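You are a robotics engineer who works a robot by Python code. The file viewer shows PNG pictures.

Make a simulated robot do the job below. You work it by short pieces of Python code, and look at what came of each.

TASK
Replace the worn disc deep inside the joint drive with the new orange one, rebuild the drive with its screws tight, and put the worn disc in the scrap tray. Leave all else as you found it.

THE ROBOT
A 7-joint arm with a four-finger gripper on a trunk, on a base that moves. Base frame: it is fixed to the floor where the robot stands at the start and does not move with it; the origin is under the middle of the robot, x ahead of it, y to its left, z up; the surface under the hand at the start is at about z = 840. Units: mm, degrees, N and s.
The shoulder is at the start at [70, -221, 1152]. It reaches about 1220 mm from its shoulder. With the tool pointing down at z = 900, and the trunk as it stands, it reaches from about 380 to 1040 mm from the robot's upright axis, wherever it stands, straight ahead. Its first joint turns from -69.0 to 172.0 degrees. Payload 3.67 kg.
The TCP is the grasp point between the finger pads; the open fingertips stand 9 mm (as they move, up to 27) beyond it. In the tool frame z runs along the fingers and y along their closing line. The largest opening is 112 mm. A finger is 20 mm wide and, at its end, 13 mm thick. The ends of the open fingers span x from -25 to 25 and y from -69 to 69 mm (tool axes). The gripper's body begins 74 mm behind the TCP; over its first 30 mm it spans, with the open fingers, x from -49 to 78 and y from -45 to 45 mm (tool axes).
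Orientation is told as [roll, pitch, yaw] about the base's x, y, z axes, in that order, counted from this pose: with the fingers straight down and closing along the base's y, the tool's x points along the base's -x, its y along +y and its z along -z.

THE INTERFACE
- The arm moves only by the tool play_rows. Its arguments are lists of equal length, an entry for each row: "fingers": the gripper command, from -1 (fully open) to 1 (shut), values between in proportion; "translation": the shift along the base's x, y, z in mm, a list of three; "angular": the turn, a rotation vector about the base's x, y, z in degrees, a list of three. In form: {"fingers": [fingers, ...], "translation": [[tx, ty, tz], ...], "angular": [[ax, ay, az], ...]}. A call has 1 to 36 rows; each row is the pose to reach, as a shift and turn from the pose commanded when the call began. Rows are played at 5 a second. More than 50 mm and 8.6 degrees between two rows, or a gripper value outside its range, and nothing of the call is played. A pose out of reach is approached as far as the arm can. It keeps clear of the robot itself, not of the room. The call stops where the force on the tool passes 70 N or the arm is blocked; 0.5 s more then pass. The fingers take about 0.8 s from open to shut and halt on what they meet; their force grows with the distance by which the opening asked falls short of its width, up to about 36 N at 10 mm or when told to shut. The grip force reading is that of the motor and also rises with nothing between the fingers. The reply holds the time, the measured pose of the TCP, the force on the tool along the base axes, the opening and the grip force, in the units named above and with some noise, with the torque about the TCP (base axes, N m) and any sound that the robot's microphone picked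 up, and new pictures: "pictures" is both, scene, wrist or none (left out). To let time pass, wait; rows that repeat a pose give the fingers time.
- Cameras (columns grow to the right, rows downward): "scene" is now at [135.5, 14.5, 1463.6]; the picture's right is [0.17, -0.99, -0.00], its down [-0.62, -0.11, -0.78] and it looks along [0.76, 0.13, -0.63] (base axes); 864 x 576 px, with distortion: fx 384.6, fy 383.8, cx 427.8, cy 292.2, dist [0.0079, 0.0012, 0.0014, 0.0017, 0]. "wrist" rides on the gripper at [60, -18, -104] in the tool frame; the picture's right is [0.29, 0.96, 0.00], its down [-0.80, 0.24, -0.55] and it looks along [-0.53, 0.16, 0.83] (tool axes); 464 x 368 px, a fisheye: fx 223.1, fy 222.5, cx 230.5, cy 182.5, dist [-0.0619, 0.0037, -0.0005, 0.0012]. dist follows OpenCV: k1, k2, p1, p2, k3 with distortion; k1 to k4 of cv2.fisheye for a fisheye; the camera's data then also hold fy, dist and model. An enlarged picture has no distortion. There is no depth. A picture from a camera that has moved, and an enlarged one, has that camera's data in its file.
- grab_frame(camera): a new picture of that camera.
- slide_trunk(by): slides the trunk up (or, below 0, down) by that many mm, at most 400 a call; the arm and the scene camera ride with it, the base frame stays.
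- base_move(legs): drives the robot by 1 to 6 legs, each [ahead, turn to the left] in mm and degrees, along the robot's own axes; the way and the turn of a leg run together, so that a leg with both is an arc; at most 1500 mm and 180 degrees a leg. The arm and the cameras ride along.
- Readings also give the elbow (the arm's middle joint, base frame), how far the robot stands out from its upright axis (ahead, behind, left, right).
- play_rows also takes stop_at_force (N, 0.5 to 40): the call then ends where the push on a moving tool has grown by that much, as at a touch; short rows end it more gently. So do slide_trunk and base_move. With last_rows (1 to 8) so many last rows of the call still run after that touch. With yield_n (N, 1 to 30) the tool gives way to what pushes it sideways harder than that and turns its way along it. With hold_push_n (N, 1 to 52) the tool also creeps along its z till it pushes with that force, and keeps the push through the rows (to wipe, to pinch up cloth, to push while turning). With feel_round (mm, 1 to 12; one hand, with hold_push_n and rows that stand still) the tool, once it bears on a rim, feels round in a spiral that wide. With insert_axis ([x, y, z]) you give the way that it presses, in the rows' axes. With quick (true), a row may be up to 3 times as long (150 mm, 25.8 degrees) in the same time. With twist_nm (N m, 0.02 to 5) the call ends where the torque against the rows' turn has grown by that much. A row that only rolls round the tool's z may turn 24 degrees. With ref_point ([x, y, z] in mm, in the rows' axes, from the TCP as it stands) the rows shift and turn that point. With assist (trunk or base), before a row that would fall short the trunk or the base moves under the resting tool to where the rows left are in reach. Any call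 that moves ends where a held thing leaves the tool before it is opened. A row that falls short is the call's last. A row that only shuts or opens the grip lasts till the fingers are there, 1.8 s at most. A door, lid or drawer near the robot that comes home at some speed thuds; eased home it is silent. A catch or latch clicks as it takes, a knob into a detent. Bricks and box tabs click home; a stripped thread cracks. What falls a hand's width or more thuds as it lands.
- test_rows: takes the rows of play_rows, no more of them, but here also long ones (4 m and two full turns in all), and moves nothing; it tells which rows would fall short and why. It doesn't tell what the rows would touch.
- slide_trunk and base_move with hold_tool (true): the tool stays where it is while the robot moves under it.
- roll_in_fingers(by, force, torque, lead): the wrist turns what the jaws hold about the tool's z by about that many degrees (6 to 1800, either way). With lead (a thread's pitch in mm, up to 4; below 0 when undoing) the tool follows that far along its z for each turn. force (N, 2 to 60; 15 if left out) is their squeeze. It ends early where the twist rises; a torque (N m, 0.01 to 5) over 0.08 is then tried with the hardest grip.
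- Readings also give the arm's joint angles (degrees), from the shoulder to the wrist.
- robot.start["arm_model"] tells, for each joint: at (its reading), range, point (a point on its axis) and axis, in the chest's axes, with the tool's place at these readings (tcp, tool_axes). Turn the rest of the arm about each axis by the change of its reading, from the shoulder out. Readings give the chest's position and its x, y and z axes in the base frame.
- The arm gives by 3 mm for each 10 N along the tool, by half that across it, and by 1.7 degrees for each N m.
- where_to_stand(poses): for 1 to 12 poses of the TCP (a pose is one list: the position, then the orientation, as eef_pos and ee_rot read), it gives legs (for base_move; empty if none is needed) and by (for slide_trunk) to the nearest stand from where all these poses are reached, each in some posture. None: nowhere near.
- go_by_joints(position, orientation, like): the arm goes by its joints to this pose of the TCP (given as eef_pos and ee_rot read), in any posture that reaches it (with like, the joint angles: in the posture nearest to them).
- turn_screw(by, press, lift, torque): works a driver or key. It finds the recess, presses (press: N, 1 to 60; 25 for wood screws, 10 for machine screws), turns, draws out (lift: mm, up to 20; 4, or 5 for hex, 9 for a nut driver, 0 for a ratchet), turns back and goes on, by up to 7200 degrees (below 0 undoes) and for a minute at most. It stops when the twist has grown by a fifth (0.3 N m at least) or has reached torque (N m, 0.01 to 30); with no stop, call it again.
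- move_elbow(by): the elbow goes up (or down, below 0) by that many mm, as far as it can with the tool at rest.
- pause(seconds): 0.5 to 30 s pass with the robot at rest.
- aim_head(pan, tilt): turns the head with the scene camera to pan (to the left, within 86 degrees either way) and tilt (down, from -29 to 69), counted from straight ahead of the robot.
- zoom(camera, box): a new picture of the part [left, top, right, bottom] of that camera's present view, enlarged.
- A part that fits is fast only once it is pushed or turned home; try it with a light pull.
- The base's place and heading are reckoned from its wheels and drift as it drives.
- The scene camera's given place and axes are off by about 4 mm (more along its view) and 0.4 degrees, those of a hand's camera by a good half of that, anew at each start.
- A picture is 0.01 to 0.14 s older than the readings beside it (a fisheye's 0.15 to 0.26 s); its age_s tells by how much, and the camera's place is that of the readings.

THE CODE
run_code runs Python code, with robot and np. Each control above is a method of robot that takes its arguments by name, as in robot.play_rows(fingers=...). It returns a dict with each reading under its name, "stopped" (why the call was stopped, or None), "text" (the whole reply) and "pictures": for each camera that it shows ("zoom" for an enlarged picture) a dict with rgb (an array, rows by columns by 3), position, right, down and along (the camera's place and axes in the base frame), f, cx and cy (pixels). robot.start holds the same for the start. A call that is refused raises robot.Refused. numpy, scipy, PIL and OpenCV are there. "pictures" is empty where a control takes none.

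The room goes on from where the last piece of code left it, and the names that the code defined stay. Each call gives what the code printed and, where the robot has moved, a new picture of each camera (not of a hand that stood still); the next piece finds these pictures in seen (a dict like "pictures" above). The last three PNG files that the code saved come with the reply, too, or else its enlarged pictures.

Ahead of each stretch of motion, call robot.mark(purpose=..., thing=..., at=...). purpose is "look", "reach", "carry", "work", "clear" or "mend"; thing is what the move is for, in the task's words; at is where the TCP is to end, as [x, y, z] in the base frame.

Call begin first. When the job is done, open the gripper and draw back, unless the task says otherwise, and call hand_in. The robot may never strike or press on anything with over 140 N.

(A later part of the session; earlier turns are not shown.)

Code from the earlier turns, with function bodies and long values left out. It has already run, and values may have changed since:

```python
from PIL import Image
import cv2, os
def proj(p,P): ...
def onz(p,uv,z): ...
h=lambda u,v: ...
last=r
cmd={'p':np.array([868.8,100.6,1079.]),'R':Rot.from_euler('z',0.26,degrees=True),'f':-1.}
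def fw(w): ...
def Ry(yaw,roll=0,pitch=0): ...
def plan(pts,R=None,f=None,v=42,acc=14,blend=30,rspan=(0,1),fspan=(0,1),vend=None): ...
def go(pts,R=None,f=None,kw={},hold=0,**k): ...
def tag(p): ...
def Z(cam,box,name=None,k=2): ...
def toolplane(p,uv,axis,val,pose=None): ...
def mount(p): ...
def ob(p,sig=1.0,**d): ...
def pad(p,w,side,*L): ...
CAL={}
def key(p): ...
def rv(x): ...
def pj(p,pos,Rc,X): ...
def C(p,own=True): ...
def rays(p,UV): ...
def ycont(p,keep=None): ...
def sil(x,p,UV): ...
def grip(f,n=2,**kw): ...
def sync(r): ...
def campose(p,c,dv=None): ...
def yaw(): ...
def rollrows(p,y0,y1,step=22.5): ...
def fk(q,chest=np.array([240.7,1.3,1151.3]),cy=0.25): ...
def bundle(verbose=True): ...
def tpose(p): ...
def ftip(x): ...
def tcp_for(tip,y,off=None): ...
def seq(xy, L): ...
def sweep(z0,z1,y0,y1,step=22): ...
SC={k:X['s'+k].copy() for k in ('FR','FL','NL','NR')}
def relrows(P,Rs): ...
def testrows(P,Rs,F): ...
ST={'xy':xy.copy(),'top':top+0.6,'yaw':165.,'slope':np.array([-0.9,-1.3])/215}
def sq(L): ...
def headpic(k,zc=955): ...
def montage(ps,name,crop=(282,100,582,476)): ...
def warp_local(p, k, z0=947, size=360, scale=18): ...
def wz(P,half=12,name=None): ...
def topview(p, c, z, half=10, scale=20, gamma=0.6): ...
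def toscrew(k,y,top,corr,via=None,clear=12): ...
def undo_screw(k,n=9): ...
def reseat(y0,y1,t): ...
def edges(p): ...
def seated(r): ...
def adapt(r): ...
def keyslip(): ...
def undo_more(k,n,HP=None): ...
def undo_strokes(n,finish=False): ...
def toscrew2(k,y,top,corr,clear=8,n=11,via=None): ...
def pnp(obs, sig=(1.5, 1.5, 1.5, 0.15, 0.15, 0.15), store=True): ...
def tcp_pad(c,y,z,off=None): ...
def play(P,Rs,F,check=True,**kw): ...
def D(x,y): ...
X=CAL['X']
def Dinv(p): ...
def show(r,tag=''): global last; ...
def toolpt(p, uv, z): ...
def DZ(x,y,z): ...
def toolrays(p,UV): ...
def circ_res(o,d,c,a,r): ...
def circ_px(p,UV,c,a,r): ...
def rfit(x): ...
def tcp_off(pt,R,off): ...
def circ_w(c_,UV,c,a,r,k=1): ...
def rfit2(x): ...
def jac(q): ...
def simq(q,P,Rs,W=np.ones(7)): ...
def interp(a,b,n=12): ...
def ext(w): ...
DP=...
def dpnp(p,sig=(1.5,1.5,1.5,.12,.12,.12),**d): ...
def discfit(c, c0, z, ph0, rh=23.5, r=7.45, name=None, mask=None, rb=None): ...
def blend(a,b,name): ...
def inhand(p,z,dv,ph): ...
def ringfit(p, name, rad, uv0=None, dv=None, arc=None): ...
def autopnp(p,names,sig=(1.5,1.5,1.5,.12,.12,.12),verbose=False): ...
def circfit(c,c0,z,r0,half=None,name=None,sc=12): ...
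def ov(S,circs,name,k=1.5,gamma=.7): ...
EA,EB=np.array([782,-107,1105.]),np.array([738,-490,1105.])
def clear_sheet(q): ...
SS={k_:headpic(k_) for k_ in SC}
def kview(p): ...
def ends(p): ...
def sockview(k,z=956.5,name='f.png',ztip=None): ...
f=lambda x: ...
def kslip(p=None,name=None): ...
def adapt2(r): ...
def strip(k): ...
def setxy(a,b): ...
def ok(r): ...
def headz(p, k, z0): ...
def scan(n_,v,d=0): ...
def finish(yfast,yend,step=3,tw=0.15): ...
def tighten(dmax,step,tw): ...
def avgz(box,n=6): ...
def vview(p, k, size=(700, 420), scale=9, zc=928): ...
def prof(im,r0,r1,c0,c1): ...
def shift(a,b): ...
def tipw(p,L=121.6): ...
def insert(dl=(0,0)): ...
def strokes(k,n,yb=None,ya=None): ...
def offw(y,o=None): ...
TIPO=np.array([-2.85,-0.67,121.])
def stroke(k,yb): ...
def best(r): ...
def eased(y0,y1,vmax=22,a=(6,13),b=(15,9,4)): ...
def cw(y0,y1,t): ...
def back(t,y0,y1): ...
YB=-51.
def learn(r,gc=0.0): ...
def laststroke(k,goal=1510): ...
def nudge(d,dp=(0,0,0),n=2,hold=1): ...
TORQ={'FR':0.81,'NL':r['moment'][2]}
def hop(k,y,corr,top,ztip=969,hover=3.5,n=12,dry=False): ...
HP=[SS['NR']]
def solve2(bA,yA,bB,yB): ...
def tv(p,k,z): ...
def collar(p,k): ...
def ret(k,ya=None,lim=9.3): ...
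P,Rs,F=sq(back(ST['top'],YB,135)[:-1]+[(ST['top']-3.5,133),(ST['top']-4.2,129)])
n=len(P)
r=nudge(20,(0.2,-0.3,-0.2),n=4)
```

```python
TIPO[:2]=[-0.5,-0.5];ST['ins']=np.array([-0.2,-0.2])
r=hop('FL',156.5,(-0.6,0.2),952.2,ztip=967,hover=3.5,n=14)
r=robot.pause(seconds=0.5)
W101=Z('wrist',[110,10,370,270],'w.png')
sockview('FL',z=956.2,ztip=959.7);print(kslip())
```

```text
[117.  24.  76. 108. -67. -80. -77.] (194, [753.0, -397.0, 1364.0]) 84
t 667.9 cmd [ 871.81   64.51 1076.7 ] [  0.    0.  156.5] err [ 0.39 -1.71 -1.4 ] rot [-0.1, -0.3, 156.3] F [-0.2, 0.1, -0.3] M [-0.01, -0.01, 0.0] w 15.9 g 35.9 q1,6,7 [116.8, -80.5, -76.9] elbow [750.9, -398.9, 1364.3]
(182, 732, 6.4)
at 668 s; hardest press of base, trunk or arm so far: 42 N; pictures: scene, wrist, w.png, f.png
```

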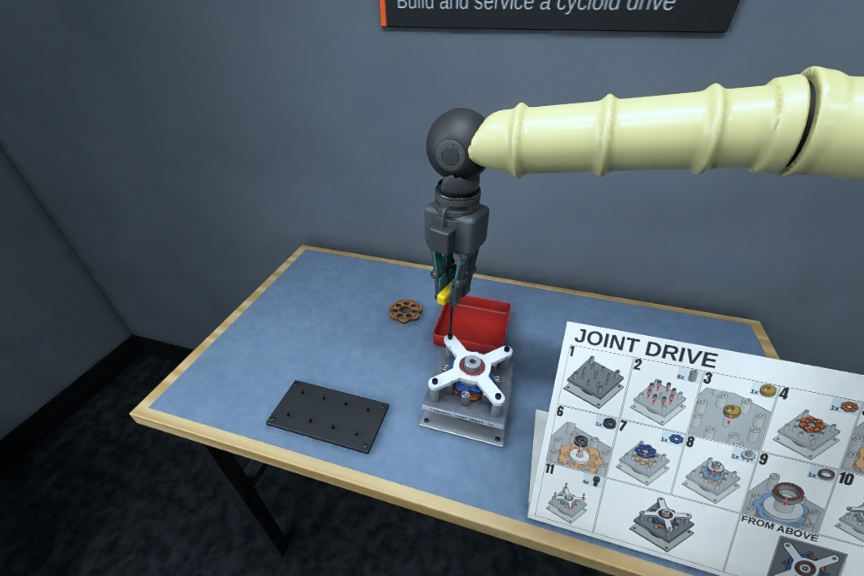

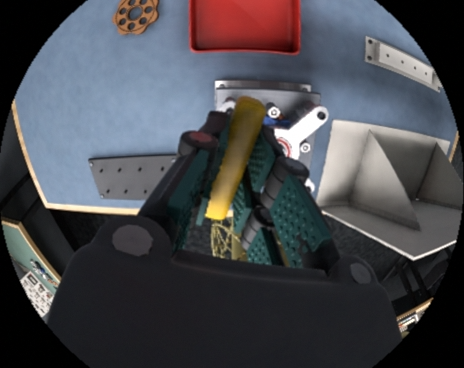

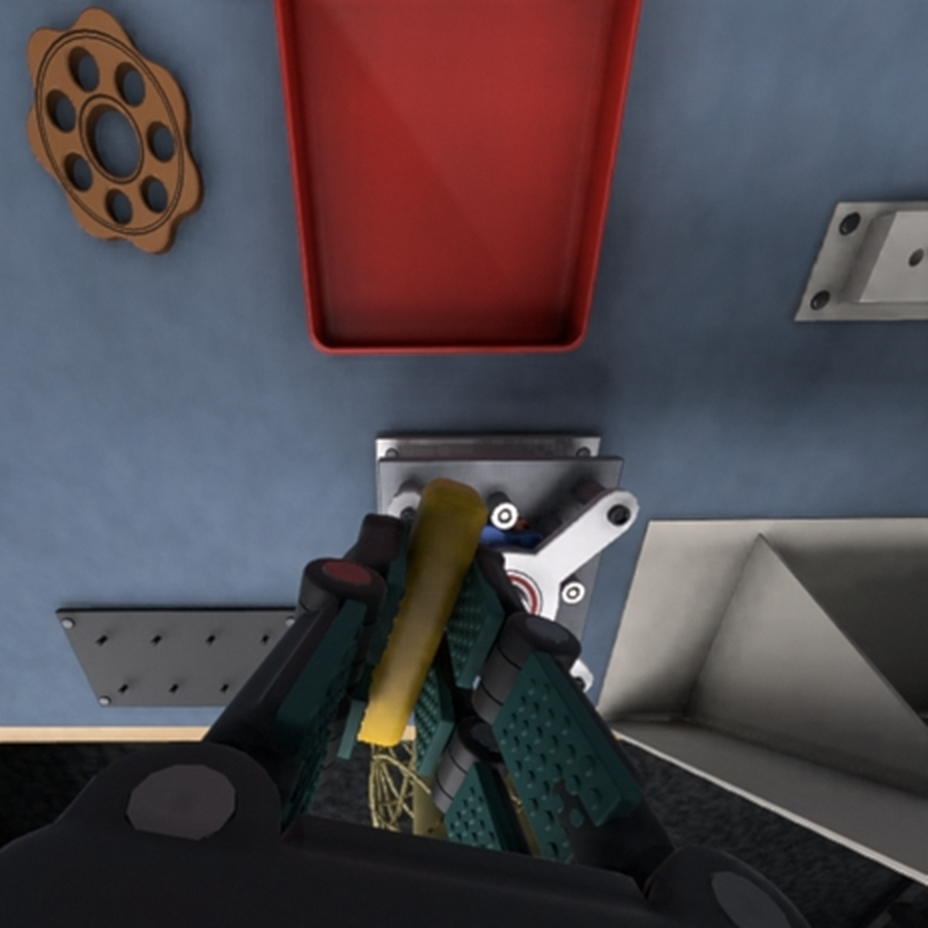

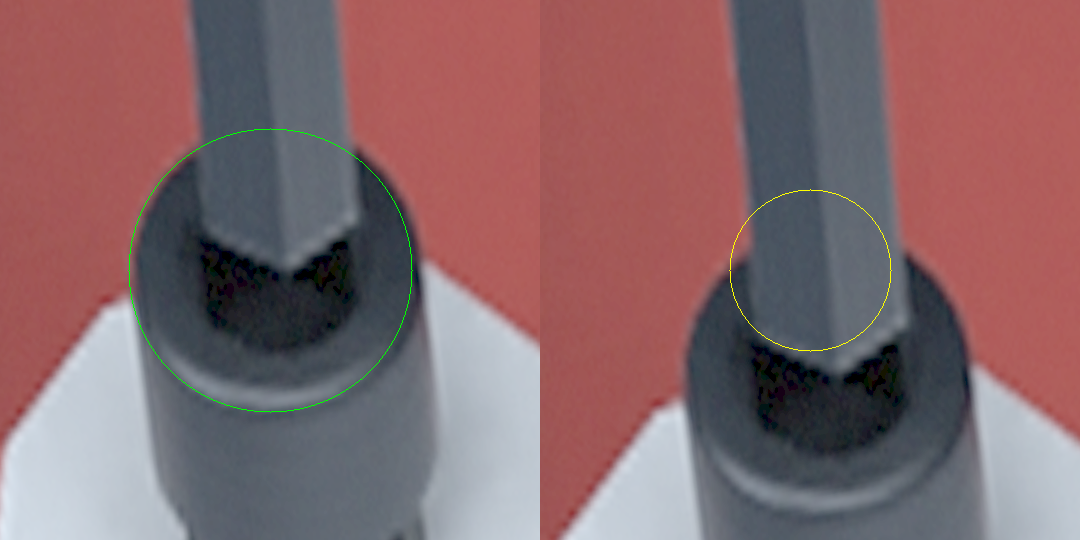

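```python
b=dpnp(W101,sig=(2,2,3,.3,.3,.3),rF=(503,516),rR=(573,592),sFR=(619,514),h4=(916,256),hb3=(849,223),hb2=(820,300))
print(cmd['p']+b[:3], tipw(W101,117.8)-np.r_[SC['FL'][:2],0], offw(156.5))
```

```text
pnp [-0.69 -1.09 -0.17  0.23 -0.12 -0.08] rms px 0.38196367823352284
[ 871.12   63.43 1076.53] [ -0.98  -1.28 958.73] [-0.26  0.66]
at 668 s; hardest press of base, trunk or arm so far: 42 N; pictures: none, as the robot has not moved
```

```python
ST['top']=t=953.2;q=cmd['p'][:2]+[0.0,0.4]
P=[np.r_[q,t+121+d] for d in (1.5,0,-2,-3.4,-4.2)]
r=play(P,[Ry(y) for y in (156.5,156.5,156.5,155,152)],[1]*5)
sockview('FL',z=956.5);print(best(r),best(r)-SC['FL'][:2])
```

```text
t 669.7 cmd [ 871.81   64.91 1070.  ] [  0.   0. 152.] err [ 0.29 -1.11  0.7 ] rot [-0.3, -0.2, 152.1] F [0.0, 1.0, 1.5] M [0.04, -0.03, 0.02] w 15.9 g 35.6 q1,6,7 [117.1, -79.3, -72.8] elbow [749.8, -398.9, 1362.5]
[871.98  65.15] [-0.37 -0.03]
at 670 s; hardest press of base, trunk or arm so far: 42 N; pictures: scene, wrist, f.png
```

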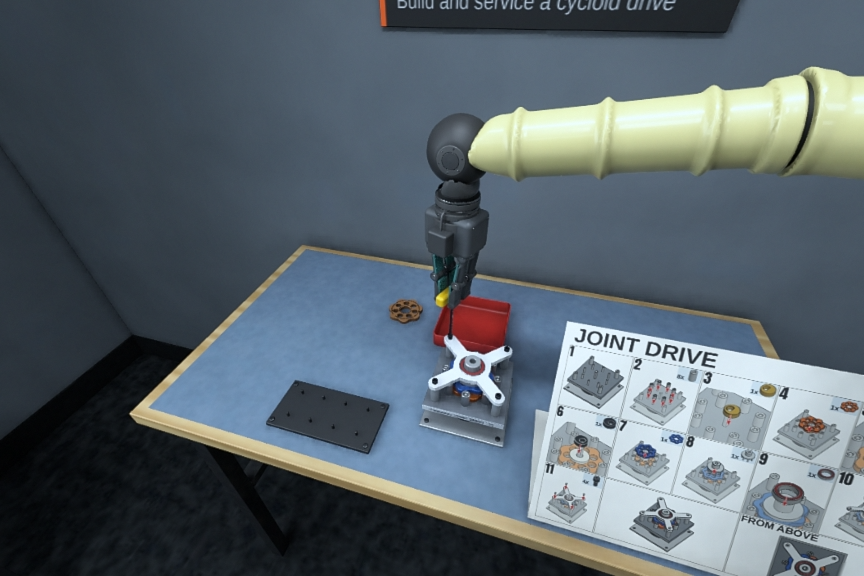

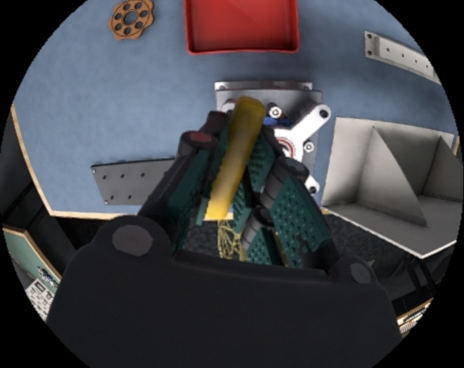

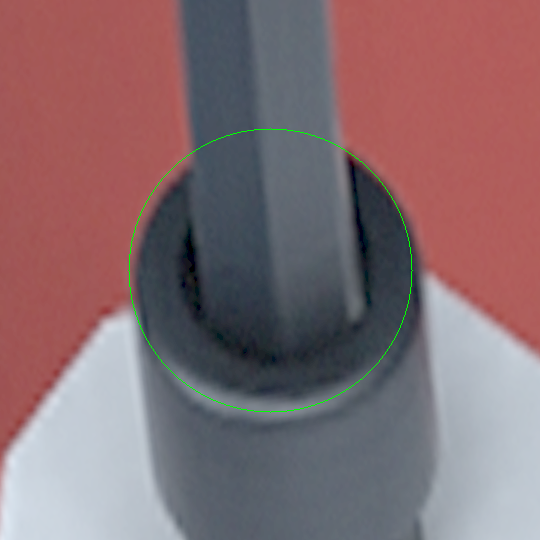

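```python
ST['top']-=0.9;ST['xy']=best(r)+offw(152);ST['yaw']=152.;ST['ang']=4.5;ST['ins']=np.array([0.,-0.1]);HP=[SS['FL']]
def ret(k):
    t=ST['top'];P,Rs,F=sq(back(t,ST['yaw'],135)[:-1]+[(t-3.5,133),(t-4.2,129)]);n=len(P)
    for i,w in zip(range(n-8,n),(.3,.7,1,1,1,1,1,1)): P[i]=P[i]+np.r_[ST['ins']*w,0]
    r=play(P,Rs,F);ST['yaw']=129.;ST['ang']+=6;HP.append(headpic(k));fz=r['contact_force'][2]
    s=r['stopped'] is None and fz<7.5 and r['elbow'][2]>1300
    if s: ST['ins']=ST['ins']+0.35*(best(r)-cmd['p'][:2]);ST['top']+=0.3*(fz-4.8)/3.3
    else: print('NOT SEATED')
    return s
for i in range(3):
    stroke('FL',YB);good=ret('FL')
    if not good: break
strip('FL');print(ST,kslip())
```

```text
t 672.8 cmd [ 871.85   66.52 1068.25] [  0.   0. -51.] err [ 0.65 -0.42  0.85] rot [-0.1, -0.2, -51.1] F [0.8, 1.6, 4.4] M [0.07, -0.01, 0.01] w 15.9 g 35.9 q1,6,7 [142.6, -54.8, 111.0] elbow [645.3, -269.6, 1545.3]
    201.5 [ -0.62  -0.57 121.  ] [-0.57  0.7 ] 951.704292929293
t 676.7 cmd [ 871.73   64.93 1068.5 ] [  0.   0. 129.] err [ 0.07 -0.93  0.7 ] rot [-0.2, 0.0, 128.8] F [-0.5, -0.2, 1.5] M [-0.07, 0.05, 0.01] w 15.9 g 36.0 q1,6,7 [119.0, -77.6, -49.9] elbow [742.7, -392.9, 1383.3]
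t 679.4 cmd [ 871.83   66.71 1067.42] [  0.   0. -51.] err [ 1.17 -1.11  0.98] rot [-0.1, -0.3, -51.3] F [0.6, -1.8, 3.9] M [-0.15, -0.02, 0.02] w 15.9 g 35.5 q1,6,7 [142.2, -55.2, 111.8] elbow [647.0, -273.7, 1543.3]
    381.5 [ -0.3   -0.46 121.  ] [-0.55  0.59] 950.8118686868688
t 683.3 cmd [ 871.52   65.   1067.61] [  0.   0. 129.] err [ 1.78 -0.6   0.79] rot [0.0, -0.2, 128.7] F [-0.3, 0.4, 3.4] M [-0.01, 0.02, 0.01] w 15.9 g 35.8 q1,6,7 [118.3, -77.9, -49.7] elbow [749.9, -396.6, 1375.4]
t 686.1 cmd [ 871.97   66.29 1066.7 ] [  0.   0. -51.] err [ 0.33 -0.59  1.4 ] rot [0.1, -0.1, -51.4] F [-0.3, -0.7, 4.2] M [0.02, 0.0, 0.02] w 15.9 g 36.3 q1,6,7 [141.2, -55.8, 113.2] elbow [656.1, -287.5, 1536.2]
    561.5 [ -0.34  -0.48 121.  ] [-0.55  0.61] 950.1285353535354
t 689.7 cmd [ 871.49   64.95 1066.93] [  0.   0. 129.] err [-0.49 -0.45  2.17] rot [-0.1, 0.1, 128.9] F [1.3, -2.3, 2.6] M [-0.14, -0.16, 0.0] w 15.9 g 35.7 q1,6,7 [117.9, -78.5, -49.7] elbow [751.2, -394.6, 1373.6]
{'xy': array([871.79,  65.78]), 'top': 949.9285353535354, 'yaw': 129.0, 'slope': array([0., 0.]), 'ang': 567.5, 'ins': array([ 0.18, -0.55])} (186, 726, 7.7)
at 690 s; hardest press of base, trunk or arm so far: 42 N; pictures: scene, wrist, a1.png
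```

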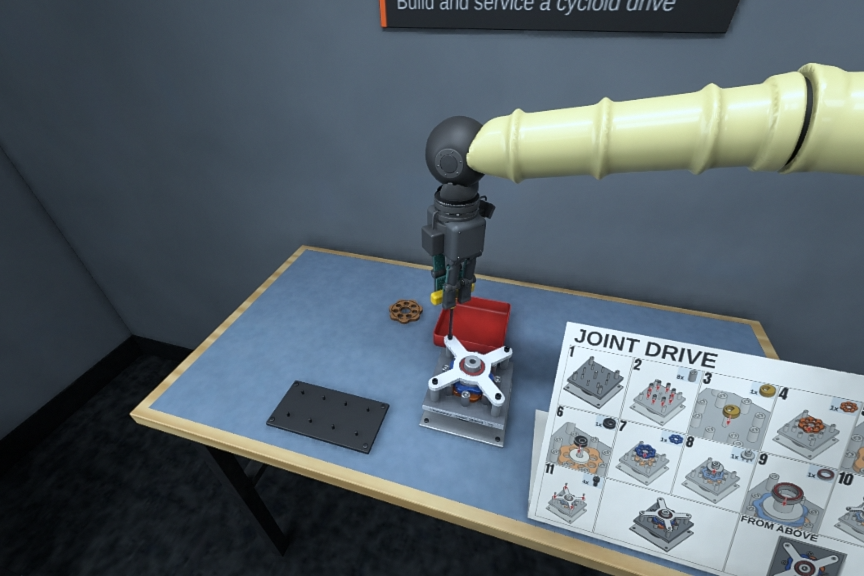

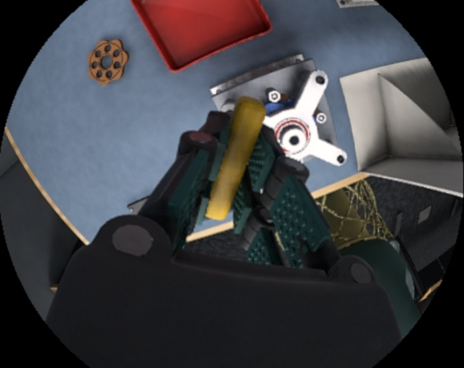

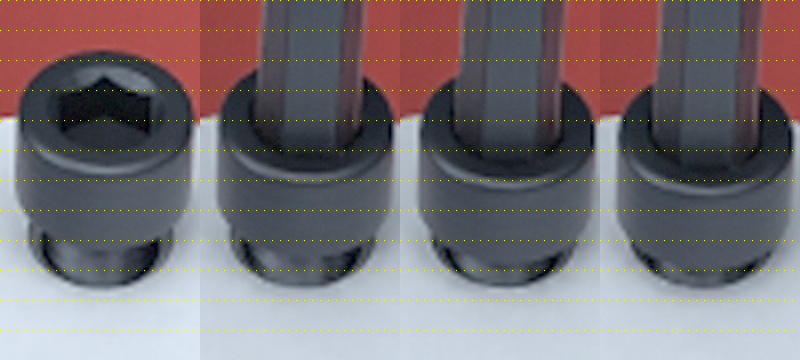

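```python
ST['ins']=np.array([0.05,-0.4])
for i in range(4):
    stroke('FL',YB);good=ret('FL')
    if not good: break
if good:
    r=laststroke('FL',1525);HP.append(headpic('FL'));TORQ['FL']=r['moment'][2]
strip('FL');print(ST,kslip())
```

```text
t 692.6 cmd [ 871.96   66.34 1065.95] [  0.   0. -51.] err [-0.16  0.06  1.55] rot [0.2, -0.2, -51.5] F [-1.0, -0.2, 3.8] M [0.0, 0.03, 0.06] w 15.9 g 35.6 q1,6,7 [140.5, -56.2, 114.2] elbow [658.1, -290.7, 1532.8]
    741.5 [ -0.38  -0.45 121.  ] [-0.57  0.61] 949.3239898989899
t 696.2 cmd [ 871.72   64.8  1066.12] [  0.   0. 129.] err [0.38 0.4  1.68] rot [0.0, 0.0, 129.0] F [1.4, 0.0, 4.3] M [-0.08, -0.08, -0.01] w 15.9 g 35.9 q1,6,7 [117.3, -79.0, -49.6] elbow [750.4, -392.1, 1367.2]
t 699.1 cmd [ 871.88   66.36 1065.3 ] [  0.   0. -51.] err [0.72 0.14 2.7 ] rot [0.1, -0.6, -51.3] F [0.7, -0.1, 4.8] M [-0.11, -0.05, -0.01] w 15.9 g 35.4 q1,6,7 [139.6, -57.2, 115.6] elbow [664.0, -295.8, 1524.8]
    921.5 [ -0.09  -0.41 121.  ] [-0.54  0.53] 948.795202020202
t 703.0 cmd [ 871.76   64.82 1065.6 ] [  0.   0. 129.] err [ 1.24 -0.42  1.6 ] rot [0.3, 0.1, 128.9] F [0.5, -1.2, 3.7] M [-0.16, 0.03, -0.01] w 15.9 g 36.0 q1,6,7 [116.8, -79.7, -49.2] elbow [757.4, -395.7, 1363.7]
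t 705.7 cmd [ 872.07   66.03 1064.71] [  0.   0. -51.] err [ 0.33 -0.53  2.39] rot [0.0, -0.3, -51.5] F [0.0, 1.5, 5.1] M [0.1, 0.02, 0.01] w 15.9 g 35.9 q1,6,7 [139.0, -57.7, 116.2] elbow [669.7, -303.4, 1519.6]
    1101.5 [ -0.32  -0.47 121.  ] [-0.55  0.6 ] 948.2482323232323
t 709.4 cmd [ 871.78   64.34 1065.05] [  0.   0. 129.] err [ 0.52 -0.44  1.45] rot [-0.3, -0.1, 128.8] F [-0.4, 0.3, 3.7] M [0.08, -0.06, 0.03] w 15.9 g 35.2 q1,6,7 [116.2, -79.7, -48.8] elbow [757.5, -398.5, 1359.8]
t 712.1 cmd [ 871.96   66.32 1064.16] [  0.   0. -51.] err [ 0.74 -0.62  0.84] rot [0.0, -0.3, -51.3] F [0.4, 0.4, 4.2] M [-0.04, 0.01, 0.04] w 15.9 g 36.0 q1,6,7 [137.9, -58.8, 117.1] elbow [674.2, -309.0, 1513.4]
    1281.5 [ -0.25  -0.43 121.  ] [-0.56  0.57] 947.5921717171716
t 715.8 cmd [ 871.89   64.56 1064.39] [  0.   0. 129.] err [ 1.01 -0.16  0.91] rot [0.1, -0.2, 129.2] F [-0.4, 0.1, 2.3] M [0.0, 0.01, 0.0] w 15.9 g 36.1 q1,6,7 [115.5, -80.4, -49.2] elbow [759.1, -397.0, 1353.4]
t 722.7 cmd [ 872.28   65.8  1063.11] [   0.     0.  -114.5] err [-0.58 -1.7   2.09] rot [0.1, 0.1, -113.1] F [-1.1, -1.4, 3.7] M [0.23, 0.06, 0.83] w 16.4 g 36.2 q1,6,7 [149.3, -48.0, 160.1] elbow [603.5, -202.2, 1583.6]
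1525.0
{'xy': array([871.79,  65.75]), 'top': 947.3648989898988, 'yaw': np.float64(-114.5), 'slope': array([0., 0.]), 'ang': np.float64(1525.0), 'ins': array([ 0.25, -0.72])} (176, 732, 6.4)
at 723 s; hardest press of base, trunk or arm so far: 42 N; pictures: scene, wrist, a1.png
```

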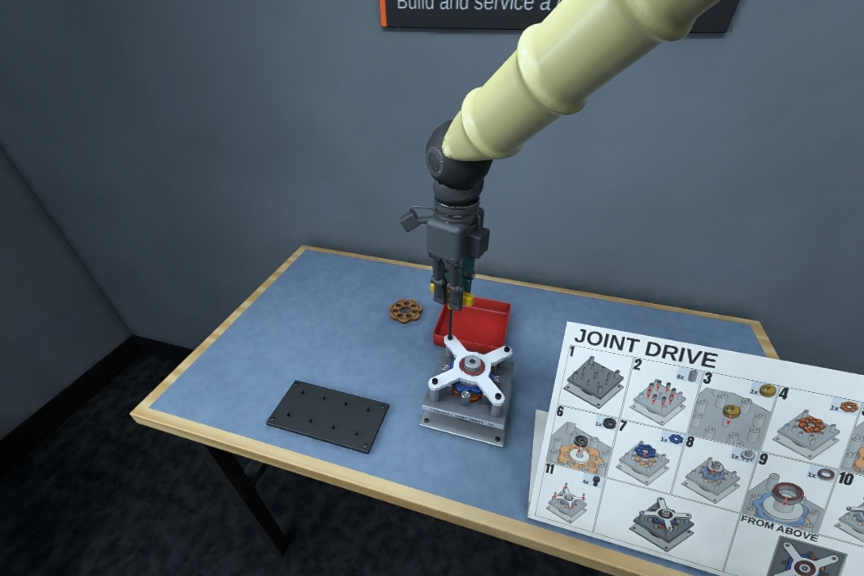

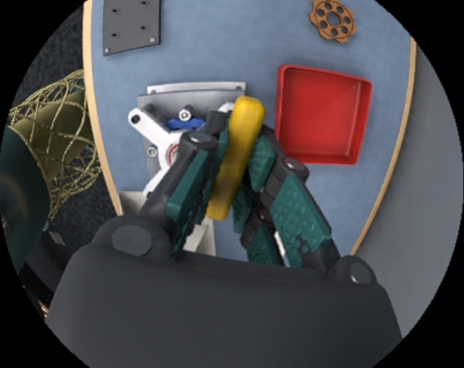

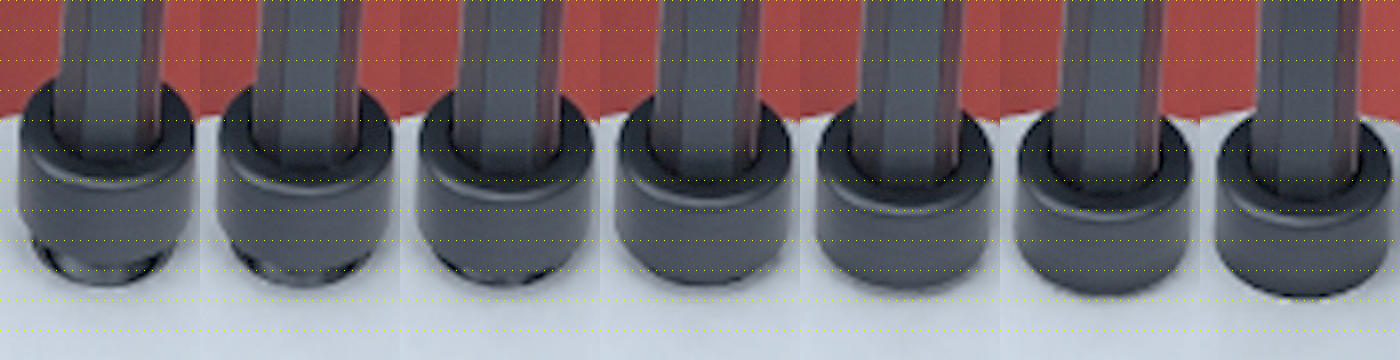

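```python
p0=cmd['p'].copy();R1=cmd['R'];y0=ST['yaw']
P0=[p0+[0,0,.5],p0+[0,0,3],p0+[0,0,9]];Rs0=[Ry(6)*R1,Ry(8)*R1,Ry(8)*R1]
KH=np.r_[np.array(X['tube'][:2])-offw(-6.4)+[0.0,0.3],1011.0];print(KH)
sv_=dict(cmd);cmd['p']=P0[-1];cmd['R']=Rs0[-1]
P,Rs,F=plan([(p0[0],p0[1],1092),(928,-70,1092),(938,-230,1080),(KH[0],KH[1],1055),KH],Ry(-6.4),v=36,acc=9,blend=[10,40,40,25],rspan=(0.02,0.8))
cmd.update(sv_)
P=P0+P+[P[-1]]*2;Rs=Rs0+Rs+[Rs[-1]]*2
Q=simq(last['joint angles'],P,Rs)
def fore(q):
    p,R,pts=fk(q);E=[EA+(EB-EA)*t for t in np.linspace(0,1,25)]
    return round(min(np.linalg.norm(a+(b-a)*t-e) for a,b in ((pts[1],pts[3]),(pts[3],pts[5])) for t in np.linspace(0,1,15) for e in E))
for p,R,q in list(zip(P,Rs,Q))[::2]: print(np.round(p),round(R.as_euler('xyz',degrees=True)[2]),np.round(q),clear_sheet(q),fore(q))
print(len(P))
```

```text
[ 930.83 -386.73 1011.  ]
[ 872.   66. 1064.] -108 [149.   1.  35. 109. -25. -48. 157.] (195, [608.0, -208.0, 1580.0]) 263
[ 872.   66. 1072.] -106 [149.   2.  36. 108. -26. -49. 155.] (195, [606.0, -214.0, 1581.0]) 269
[ 873.   65. 1088.] -105 [150.   3.  37. 108. -26. -51. 154.] (194, [601.0, -222.0, 1585.0]) 280
[ 891.   21. 1092.] -93 [148.   8.  36. 108. -31. -53. 142.] (168, [612.0, -272.0, 1574.0]) 266
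[ 915.  -39. 1092.] -77 [146.  16.  36. 108. -38. -57. 126.] (150, [622.0, -337.0, 1553.0]) 256
[ 930. -102. 1090.] -61 [144.  23.  36. 108. -44. -60. 108.] (148, [622.0, -401.0, 1529.0]) 254
[ 934. -166. 1085.] -45 [143.  30.  36. 109. -50. -63.  91.] (158, [610.0, -463.0, 1503.0]) 255
[ 937. -231. 1079.] -29 [143.  38.  35. 109. -54. -66.  73.] (168, [592.0, -519.0, 1473.0]) 253
[ 935. -295. 1070.] -13 [143.  45.  35. 109. -59. -70.  54.] (174, [569.0, -569.0, 1440.0]) 241
[ 932. -359. 1059.] -6 [144.  50.  33. 108. -62. -72.  43.] (178, [542.0, -607.0, 1413.0]) 227
[ 931. -387. 1027.] -6 [143.  53.  31. 108. -65. -70.  41.] (180, [537.0, -622.0, 1394.0]) 200
[ 931. -387. 1011.] -6 [142.  53.  30. 108. -66. -69.  42.] (180, [542.0, -622.0, 1390.0]) 189
[ 931. -387. 1011.] -6 [142.  53.  30. 108. -66. -69.  42.] (180, [542.0, -622.0, 1390.0]) 189
25
at 723 s; hardest press of base, trunk or arm so far: 42 N; pictures: none, as the robot has not moved
```

```python
import inspect
print(cmd['p'], cmd['f'])
print(len(P))
for p,R in zip(P,Rs):
    print(np.round(p,1), np.round(np.degrees(np.arctan2(R[1,0],R[0,0])),1))
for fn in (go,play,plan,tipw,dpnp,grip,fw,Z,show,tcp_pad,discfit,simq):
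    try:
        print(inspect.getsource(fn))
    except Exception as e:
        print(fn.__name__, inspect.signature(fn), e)
print(X)
```

```text
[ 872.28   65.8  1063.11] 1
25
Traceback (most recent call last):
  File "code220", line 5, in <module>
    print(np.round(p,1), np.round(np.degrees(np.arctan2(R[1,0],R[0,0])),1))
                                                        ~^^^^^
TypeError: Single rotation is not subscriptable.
at 723 s; hardest press of base, trunk or arm so far: 42 N; pictures: none, as the robot has not moved
```

```python
import inspect
for p,R in zip(P,Rs):
    print(np.round(p,1), np.round((R*Ry(0).inv()).as_rotvec(degrees=True),1))
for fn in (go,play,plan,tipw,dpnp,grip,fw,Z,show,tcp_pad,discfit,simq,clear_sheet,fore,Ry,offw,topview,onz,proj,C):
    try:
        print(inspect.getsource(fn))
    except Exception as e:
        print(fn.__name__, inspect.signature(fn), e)
print(X)
print(DP)
```

```text
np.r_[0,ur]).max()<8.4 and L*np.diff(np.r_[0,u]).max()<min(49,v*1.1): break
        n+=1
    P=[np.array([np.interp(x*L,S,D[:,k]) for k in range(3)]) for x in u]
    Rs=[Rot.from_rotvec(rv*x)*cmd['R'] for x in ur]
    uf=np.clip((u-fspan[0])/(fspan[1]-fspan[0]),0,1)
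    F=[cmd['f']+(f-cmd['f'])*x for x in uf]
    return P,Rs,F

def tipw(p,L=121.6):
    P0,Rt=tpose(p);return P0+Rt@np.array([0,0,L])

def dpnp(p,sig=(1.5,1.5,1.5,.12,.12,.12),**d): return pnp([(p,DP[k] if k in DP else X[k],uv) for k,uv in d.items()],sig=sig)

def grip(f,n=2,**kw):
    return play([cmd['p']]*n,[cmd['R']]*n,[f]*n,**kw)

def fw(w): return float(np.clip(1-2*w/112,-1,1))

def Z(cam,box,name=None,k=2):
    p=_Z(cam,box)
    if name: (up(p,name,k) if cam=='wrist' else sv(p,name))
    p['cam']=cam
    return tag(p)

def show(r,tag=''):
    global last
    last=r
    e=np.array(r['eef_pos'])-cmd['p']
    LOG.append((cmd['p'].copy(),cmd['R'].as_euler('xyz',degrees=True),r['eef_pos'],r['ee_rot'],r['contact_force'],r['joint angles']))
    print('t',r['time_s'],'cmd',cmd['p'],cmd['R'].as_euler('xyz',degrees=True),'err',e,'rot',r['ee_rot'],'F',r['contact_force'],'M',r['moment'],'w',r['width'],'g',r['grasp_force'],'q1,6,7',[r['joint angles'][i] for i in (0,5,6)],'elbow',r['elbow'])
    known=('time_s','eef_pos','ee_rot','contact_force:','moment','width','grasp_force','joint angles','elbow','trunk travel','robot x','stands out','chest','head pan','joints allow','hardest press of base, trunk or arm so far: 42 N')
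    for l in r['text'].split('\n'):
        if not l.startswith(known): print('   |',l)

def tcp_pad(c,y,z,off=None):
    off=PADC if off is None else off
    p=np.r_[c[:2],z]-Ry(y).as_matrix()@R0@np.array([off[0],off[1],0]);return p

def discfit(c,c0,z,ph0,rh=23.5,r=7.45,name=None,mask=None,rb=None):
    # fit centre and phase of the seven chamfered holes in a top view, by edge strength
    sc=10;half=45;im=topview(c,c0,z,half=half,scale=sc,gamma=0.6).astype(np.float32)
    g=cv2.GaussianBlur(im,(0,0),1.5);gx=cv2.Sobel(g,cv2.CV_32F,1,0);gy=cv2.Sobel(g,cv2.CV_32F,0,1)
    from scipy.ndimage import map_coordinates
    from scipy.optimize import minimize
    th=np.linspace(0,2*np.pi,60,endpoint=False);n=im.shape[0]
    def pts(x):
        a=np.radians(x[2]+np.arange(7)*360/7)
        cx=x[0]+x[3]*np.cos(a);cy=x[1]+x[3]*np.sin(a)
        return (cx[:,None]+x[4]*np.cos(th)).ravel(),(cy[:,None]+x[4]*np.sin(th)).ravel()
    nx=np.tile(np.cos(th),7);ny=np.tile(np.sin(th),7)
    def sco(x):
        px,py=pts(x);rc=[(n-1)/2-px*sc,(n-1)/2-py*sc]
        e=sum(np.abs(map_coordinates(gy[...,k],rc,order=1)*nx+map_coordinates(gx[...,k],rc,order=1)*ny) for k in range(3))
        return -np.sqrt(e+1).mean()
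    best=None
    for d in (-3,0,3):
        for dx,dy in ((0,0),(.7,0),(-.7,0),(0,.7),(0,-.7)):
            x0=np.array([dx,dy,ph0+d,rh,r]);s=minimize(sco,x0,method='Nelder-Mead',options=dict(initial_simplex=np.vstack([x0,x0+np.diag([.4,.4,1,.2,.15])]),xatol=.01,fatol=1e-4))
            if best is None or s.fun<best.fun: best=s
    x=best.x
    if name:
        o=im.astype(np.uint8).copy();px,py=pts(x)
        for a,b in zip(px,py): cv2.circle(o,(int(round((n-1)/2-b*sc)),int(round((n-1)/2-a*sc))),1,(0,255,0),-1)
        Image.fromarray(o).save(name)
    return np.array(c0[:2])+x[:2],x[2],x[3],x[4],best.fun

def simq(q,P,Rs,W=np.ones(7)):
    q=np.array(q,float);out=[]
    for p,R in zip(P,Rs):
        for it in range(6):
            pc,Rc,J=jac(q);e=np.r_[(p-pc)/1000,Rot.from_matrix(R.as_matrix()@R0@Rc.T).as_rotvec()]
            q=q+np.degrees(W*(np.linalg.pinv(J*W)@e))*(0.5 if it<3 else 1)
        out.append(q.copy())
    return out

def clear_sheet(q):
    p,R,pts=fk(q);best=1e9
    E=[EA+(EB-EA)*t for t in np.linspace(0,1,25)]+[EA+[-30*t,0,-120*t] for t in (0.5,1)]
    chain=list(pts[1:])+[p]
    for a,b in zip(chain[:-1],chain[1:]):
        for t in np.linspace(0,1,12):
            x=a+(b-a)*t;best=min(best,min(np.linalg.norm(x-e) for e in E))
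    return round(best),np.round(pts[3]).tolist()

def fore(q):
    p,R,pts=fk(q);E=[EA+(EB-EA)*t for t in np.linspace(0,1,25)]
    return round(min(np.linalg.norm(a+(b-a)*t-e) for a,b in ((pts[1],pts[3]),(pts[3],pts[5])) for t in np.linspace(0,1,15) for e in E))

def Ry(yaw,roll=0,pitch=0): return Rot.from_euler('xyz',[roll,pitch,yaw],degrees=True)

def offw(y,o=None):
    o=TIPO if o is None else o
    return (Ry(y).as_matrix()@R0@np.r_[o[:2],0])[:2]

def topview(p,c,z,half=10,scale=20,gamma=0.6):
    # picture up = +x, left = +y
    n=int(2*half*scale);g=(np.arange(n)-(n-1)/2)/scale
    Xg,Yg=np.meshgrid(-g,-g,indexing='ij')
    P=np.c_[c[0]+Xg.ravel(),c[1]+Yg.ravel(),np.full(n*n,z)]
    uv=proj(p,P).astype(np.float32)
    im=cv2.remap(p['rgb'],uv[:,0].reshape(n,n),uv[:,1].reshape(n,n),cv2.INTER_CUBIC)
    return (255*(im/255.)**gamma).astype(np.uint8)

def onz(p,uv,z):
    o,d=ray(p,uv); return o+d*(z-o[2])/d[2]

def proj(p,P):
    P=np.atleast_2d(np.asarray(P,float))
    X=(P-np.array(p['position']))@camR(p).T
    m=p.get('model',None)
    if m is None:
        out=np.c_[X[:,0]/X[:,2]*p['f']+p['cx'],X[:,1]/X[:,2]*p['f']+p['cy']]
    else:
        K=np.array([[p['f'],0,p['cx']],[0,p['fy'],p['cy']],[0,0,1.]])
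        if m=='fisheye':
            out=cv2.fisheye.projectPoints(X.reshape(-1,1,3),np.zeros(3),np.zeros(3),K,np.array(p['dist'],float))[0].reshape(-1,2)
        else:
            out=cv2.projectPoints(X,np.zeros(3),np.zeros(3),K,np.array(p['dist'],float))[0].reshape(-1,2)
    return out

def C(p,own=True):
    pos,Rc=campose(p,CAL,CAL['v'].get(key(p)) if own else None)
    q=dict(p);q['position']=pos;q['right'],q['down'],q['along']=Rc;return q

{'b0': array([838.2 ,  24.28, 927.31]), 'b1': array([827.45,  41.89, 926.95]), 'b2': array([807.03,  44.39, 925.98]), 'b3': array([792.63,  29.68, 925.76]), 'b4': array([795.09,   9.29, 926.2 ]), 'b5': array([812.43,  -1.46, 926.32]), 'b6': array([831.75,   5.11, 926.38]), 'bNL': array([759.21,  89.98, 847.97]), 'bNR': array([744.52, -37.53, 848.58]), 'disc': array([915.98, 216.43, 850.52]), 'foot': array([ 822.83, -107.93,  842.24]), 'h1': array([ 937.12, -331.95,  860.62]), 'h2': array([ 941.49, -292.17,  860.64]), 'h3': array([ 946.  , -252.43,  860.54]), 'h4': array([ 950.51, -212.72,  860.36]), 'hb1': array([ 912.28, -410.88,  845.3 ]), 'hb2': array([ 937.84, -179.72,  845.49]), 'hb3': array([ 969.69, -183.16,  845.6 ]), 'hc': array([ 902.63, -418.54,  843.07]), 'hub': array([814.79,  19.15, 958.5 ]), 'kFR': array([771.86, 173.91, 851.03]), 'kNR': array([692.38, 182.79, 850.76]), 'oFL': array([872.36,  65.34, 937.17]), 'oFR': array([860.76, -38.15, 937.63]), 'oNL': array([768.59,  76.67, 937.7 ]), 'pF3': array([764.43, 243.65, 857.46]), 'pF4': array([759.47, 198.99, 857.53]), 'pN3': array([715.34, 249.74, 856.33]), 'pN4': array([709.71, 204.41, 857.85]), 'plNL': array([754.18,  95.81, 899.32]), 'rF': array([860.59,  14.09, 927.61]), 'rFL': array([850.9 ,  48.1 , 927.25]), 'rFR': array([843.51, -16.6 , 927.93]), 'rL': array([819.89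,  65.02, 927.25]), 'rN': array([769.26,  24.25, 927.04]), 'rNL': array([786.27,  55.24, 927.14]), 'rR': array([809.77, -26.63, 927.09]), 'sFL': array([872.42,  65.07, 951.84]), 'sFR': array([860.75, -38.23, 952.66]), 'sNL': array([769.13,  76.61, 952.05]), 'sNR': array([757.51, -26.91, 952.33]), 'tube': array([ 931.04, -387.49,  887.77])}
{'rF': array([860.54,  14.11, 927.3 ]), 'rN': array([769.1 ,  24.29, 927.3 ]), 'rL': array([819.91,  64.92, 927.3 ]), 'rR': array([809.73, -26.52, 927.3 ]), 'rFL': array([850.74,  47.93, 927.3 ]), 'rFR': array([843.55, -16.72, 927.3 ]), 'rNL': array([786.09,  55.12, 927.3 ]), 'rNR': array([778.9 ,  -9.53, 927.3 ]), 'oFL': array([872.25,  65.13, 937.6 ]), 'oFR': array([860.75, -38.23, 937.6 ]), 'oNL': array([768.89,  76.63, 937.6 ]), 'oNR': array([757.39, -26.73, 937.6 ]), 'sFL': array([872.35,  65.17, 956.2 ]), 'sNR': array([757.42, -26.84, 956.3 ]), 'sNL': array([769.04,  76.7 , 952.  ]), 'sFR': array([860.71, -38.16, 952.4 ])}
at 723 s; hardest press of base, trunk or arm so far: 42 N; pictures: none, as the robot has not moved
```

```python
for p,R in zip(P,Rs):
    print(np.round(p,1), np.round(R.as_euler('xyz',degrees=True),1))
```

```text
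[ 872.3   65.8 1063.6] [   0.     0.  -108.5]
[ 872.3   65.8 1066.1] [   0.     0.  -106.5]
[ 872.3   65.8 1072.1] [   0.     0.  -106.5]
[ 872.3   65.8 1076.2] [   0.     0.  -106.5]
[ 872.8   64.5 1088.1] [   0.     0.  -105.1]
[ 880.   47. 1092.] [   0.    0. -100.]
[ 890.7   20.8 1092. ] [  0.   0. -93.]
[ 903.    -9.1 1092. ] [  0.   0. -85.]
[ 915.2  -39.1 1092. ] [  0.   0. -77.]
[ 924.6  -70.  1091.3] [  0.   0. -69.]
[ 929.9 -101.9 1089.6] [  0.    0.  -60.9]
[ 932.  -134.1 1087.2] [  0.    0.  -52.9]
[ 934.  -166.3 1084.8] [  0.    0.  -44.9]
[ 936.  -198.5 1082.3] [  0.    0.  -36.9]
[ 936.9 -230.7 1079.1] [  0.    0.  -28.9]
[ 936.5 -262.8 1074.7] [  0.    0.  -20.8]
[ 935.  -294.7 1069.7] [  0.    0.  -12.8]
[ 933.6 -326.7 1064.6] [ 0.   0.  -6.4]
[ 932.1 -358.6 1059.5] [ 0.   0.  -6.4]
[ 931.  -382.7 1046.7] [ 0.   0.  -6.4]
[ 930.8 -386.7 1027.2] [ 0.   0.  -6.4]
[ 930.8 -386.7 1015. ] [ 0.   0.  -6.4]
[ 930.8 -386.7 1011. ] [ 0.   0.  -6.4]
[ 930.8 -386.7 1011. ] [ 0.   0.  -6.4]
[ 930.8 -386.7 1011. ] [ 0.   0.  -6.4]
at 723 s; hardest press of base, trunk or arm so far: 42 N; pictures: none, as the robot has not moved
```

```python
robot.mark(purpose='carry',thing='hex key',at=[930.8,-386.7,960])
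r=play(P,Rs,[1]*len(P))
pk=Z('wrist',[165,75,305,215],'k1.png')
```

```text
t 727.8 cmd [ 930.83 -386.73 1011.  ] [ 0.   0.  -6.4] err [ 0.77 -0.17 -0.2 ] rot [0.1, -0.2, -6.3] F [0.3, 0.2, -1.1] M [-0.01, 0.01, -0.02] w 16.0 g 36.0 q1,6,7 [142.0, -68.7, 41.7] elbow [542.9, -620.8, 1392.6]
   | mean force: [0.07, 0.41, -0.56]
at 728 s; hardest press of base, trunk or arm so far: 42 N; pictures: scene, wrist, k1.png
```

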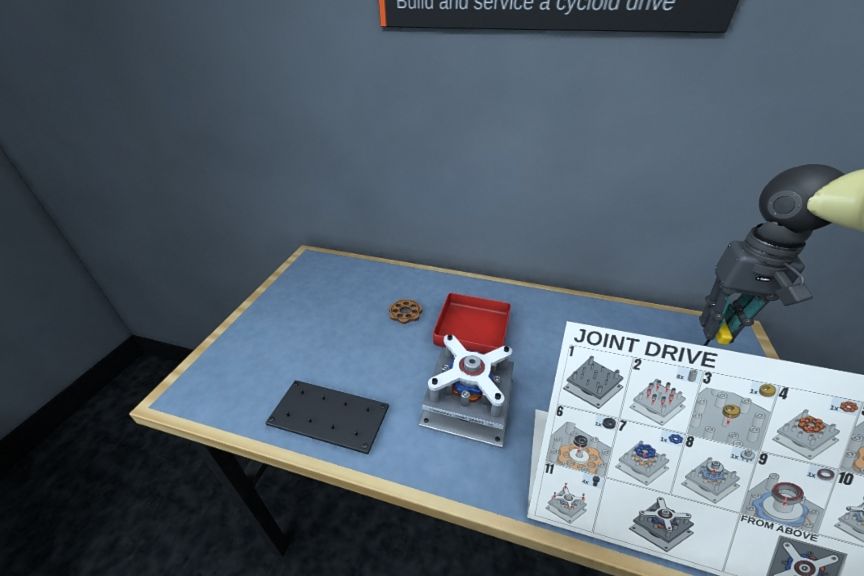

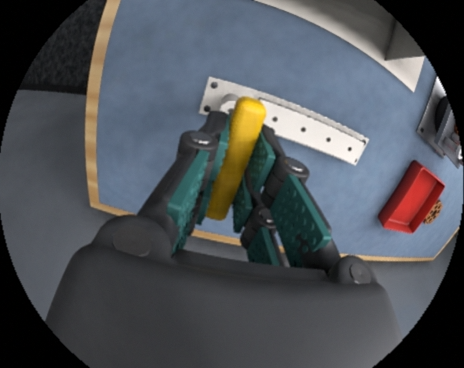

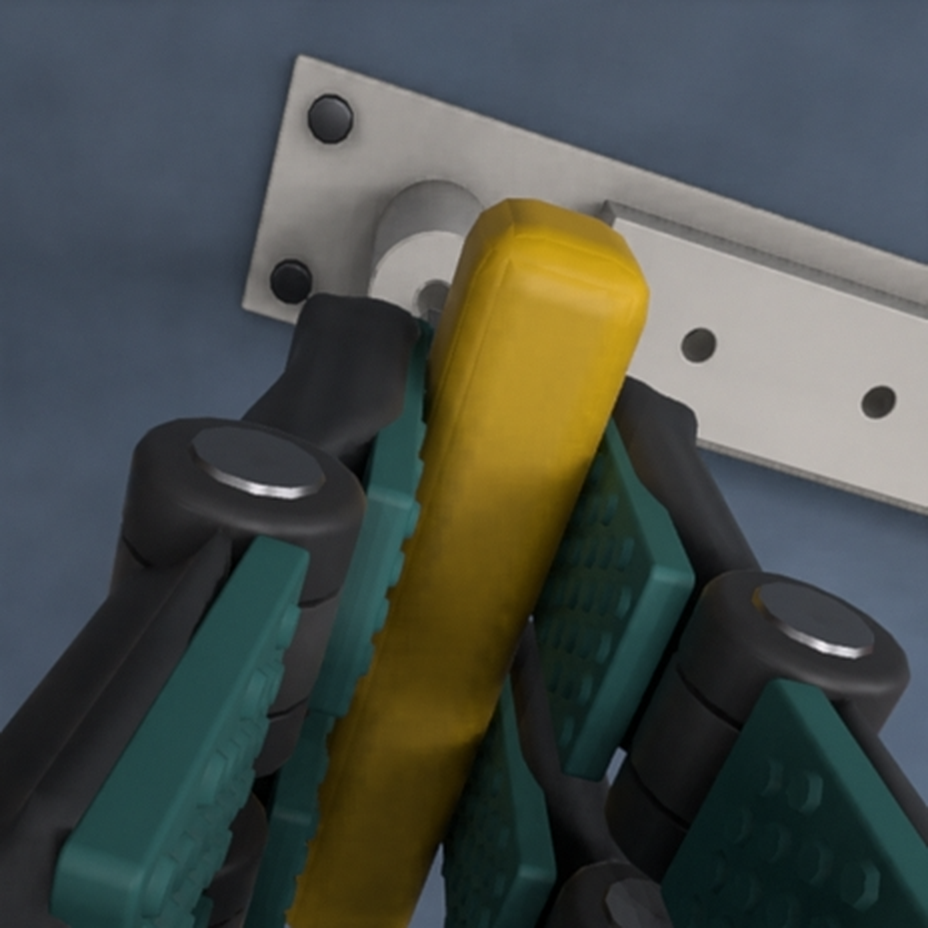

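```python
print(pk['rgb'].shape, pk['f'], pk['cx'])
print(proj(C(pk),[X['h1'],X['h2'],X['hb1'],X['hc'],X['tube']]))
p2=Z('wrist',[215,105,245,135],'k2.png')
```

```text
(464, 464, 3) 638.3 215.5
[[346.72 175.39]
 [436.48 203.32]
 [163.01  63.52]
 [146.98  31.35]
 [213.57 153.72]]
at 728 s; hardest press of base, trunk or arm so far: 42 N; pictures: k2.png
```

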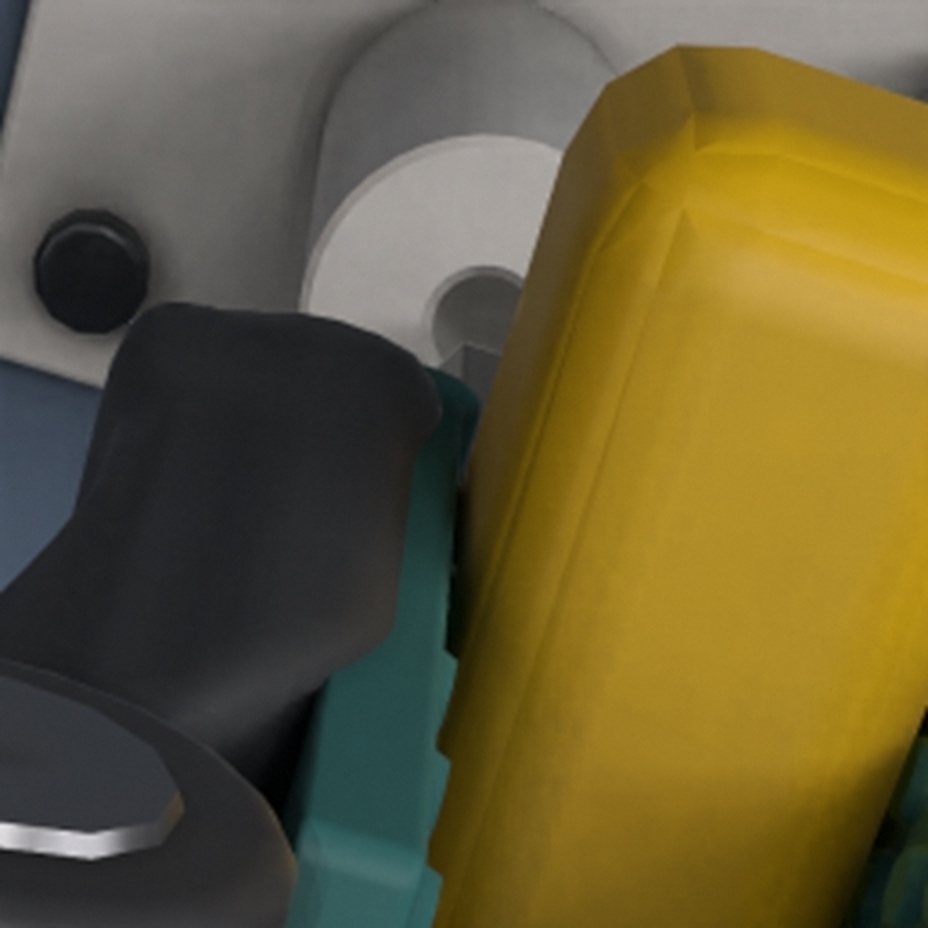

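```python
dpnp(pk,h1=(699,345),h2=(878,402),hb1=(330,118),hc=(298,55))
print(tipw(pk,117.5), TIPO, offw(-6.4))
c=C(pk)
print(onz(c,(435/2,299/2),887.8), proj(c,[X['tube']])*2)
CAL['v'][key(p2)]=CAL['v'][key(pk)]
c2=C(p2)
print(onz(c2,(489/2,320/2),887.8), proj(c2,[X['tube']])*2)
tw=tipw(pk,117.5)+np.r_[offw(-6.4),0]
print(tw, proj(c2,[tw])*2)
a=np.radians(np.arange(6)*60-6.4)
print(np.round(proj(c2,np.c_[tw[0]+2.9*np.cos(a),tw[1]+2.9*np.sin(a),np.full(6,tw[2])])*2))
a=np.radians(np.arange(6)*60+30-6.4)
print(np.round(proj(c2,np.c_[tw[0]+2.9*np.cos(a),tw[1]+2.9*np.sin(a),np.full(6,tw[2])])*2))
```

```text
pnp [ 1.49 -0.38 -0.31 -0.02 -0.03  0.09] rms px 0.2907298197244329
[ 932.39 -387.16  893.19] [ -0.25  -0.43 121.  ] [ 0.21 -0.45]
[ 930.82 -386.84  887.8 ] [[431.17 299.52]]
[ 930.76 -386.4   887.8 ] [[471.66 320.94]]
[ 932.59 -387.61  893.19] [[465.4  368.66]]
[[452. 412.]
 [496. 402.]
 [510. 358.]
 [479. 324.]
 [434. 335.]
 [421. 379.]]
[[476. 413.]
 [509. 382.]
 [499. 337.]
 [455. 323.]
 [422. 355.]
 [432. 400.]]
at 728 s; hardest press of base, trunk or arm so far: 42 N; pictures: none, as the robot has not moved
```

```python
def fitc(pts,z):
    W=np.array([onz(c2,h(*uv),z)[:2] for uv in pts])
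    A=np.c_[2*W,np.ones(len(W))];s=np.linalg.lstsq(A,(W**2).sum(1),rcond=None)[0]
    return s[:2],np.sqrt(s[2]+s[0]**2+s[1]**2)
print(fitc([(301,305),(312,255),(340,205),(385,163),(435,141),(485,134),(530,139),(558,149)],887.8))
print(fitc([(437,355),(429,325),(437,295),(460,273),(490,265),(520,273)],887.8))
for z in (892,893.2,894.5): print(z,onz(c2,h(467,343),z),onz(c2,h(440,365),z),onz(c2,h(500,352),z))
im=cv2.resize(p2['rgb'][120:260,180:300],None,fx=7,fy=7,interpolation=cv2.INTER_CUBIC)
Image.fromarray((255*(im/255.)**0.6).astype(np.uint8)).save('k3.png')
```

```text
(array([ 931.2 , -386.65]), np.float64(11.908493283901038))
(array([ 931.12, -386.36]), np.float64(3.8680712295067945))
892 [ 931.29 -387.78  892.  ] [ 932.97 -389.22  892.  ] [ 931.46 -385.61  892.  ]
893.2 [ 930.97 -387.84  893.2 ] [ 932.64 -389.28  893.2 ] [ 931.13 -385.69  893.2 ]
894.5 [ 930.61 -387.91  894.5 ] [ 932.27 -389.34  894.5 ] [ 930.78 -385.77  894.5 ]
at 728 s; hardest press of base, trunk or arm so far: 42 N; pictures: k3.png
```

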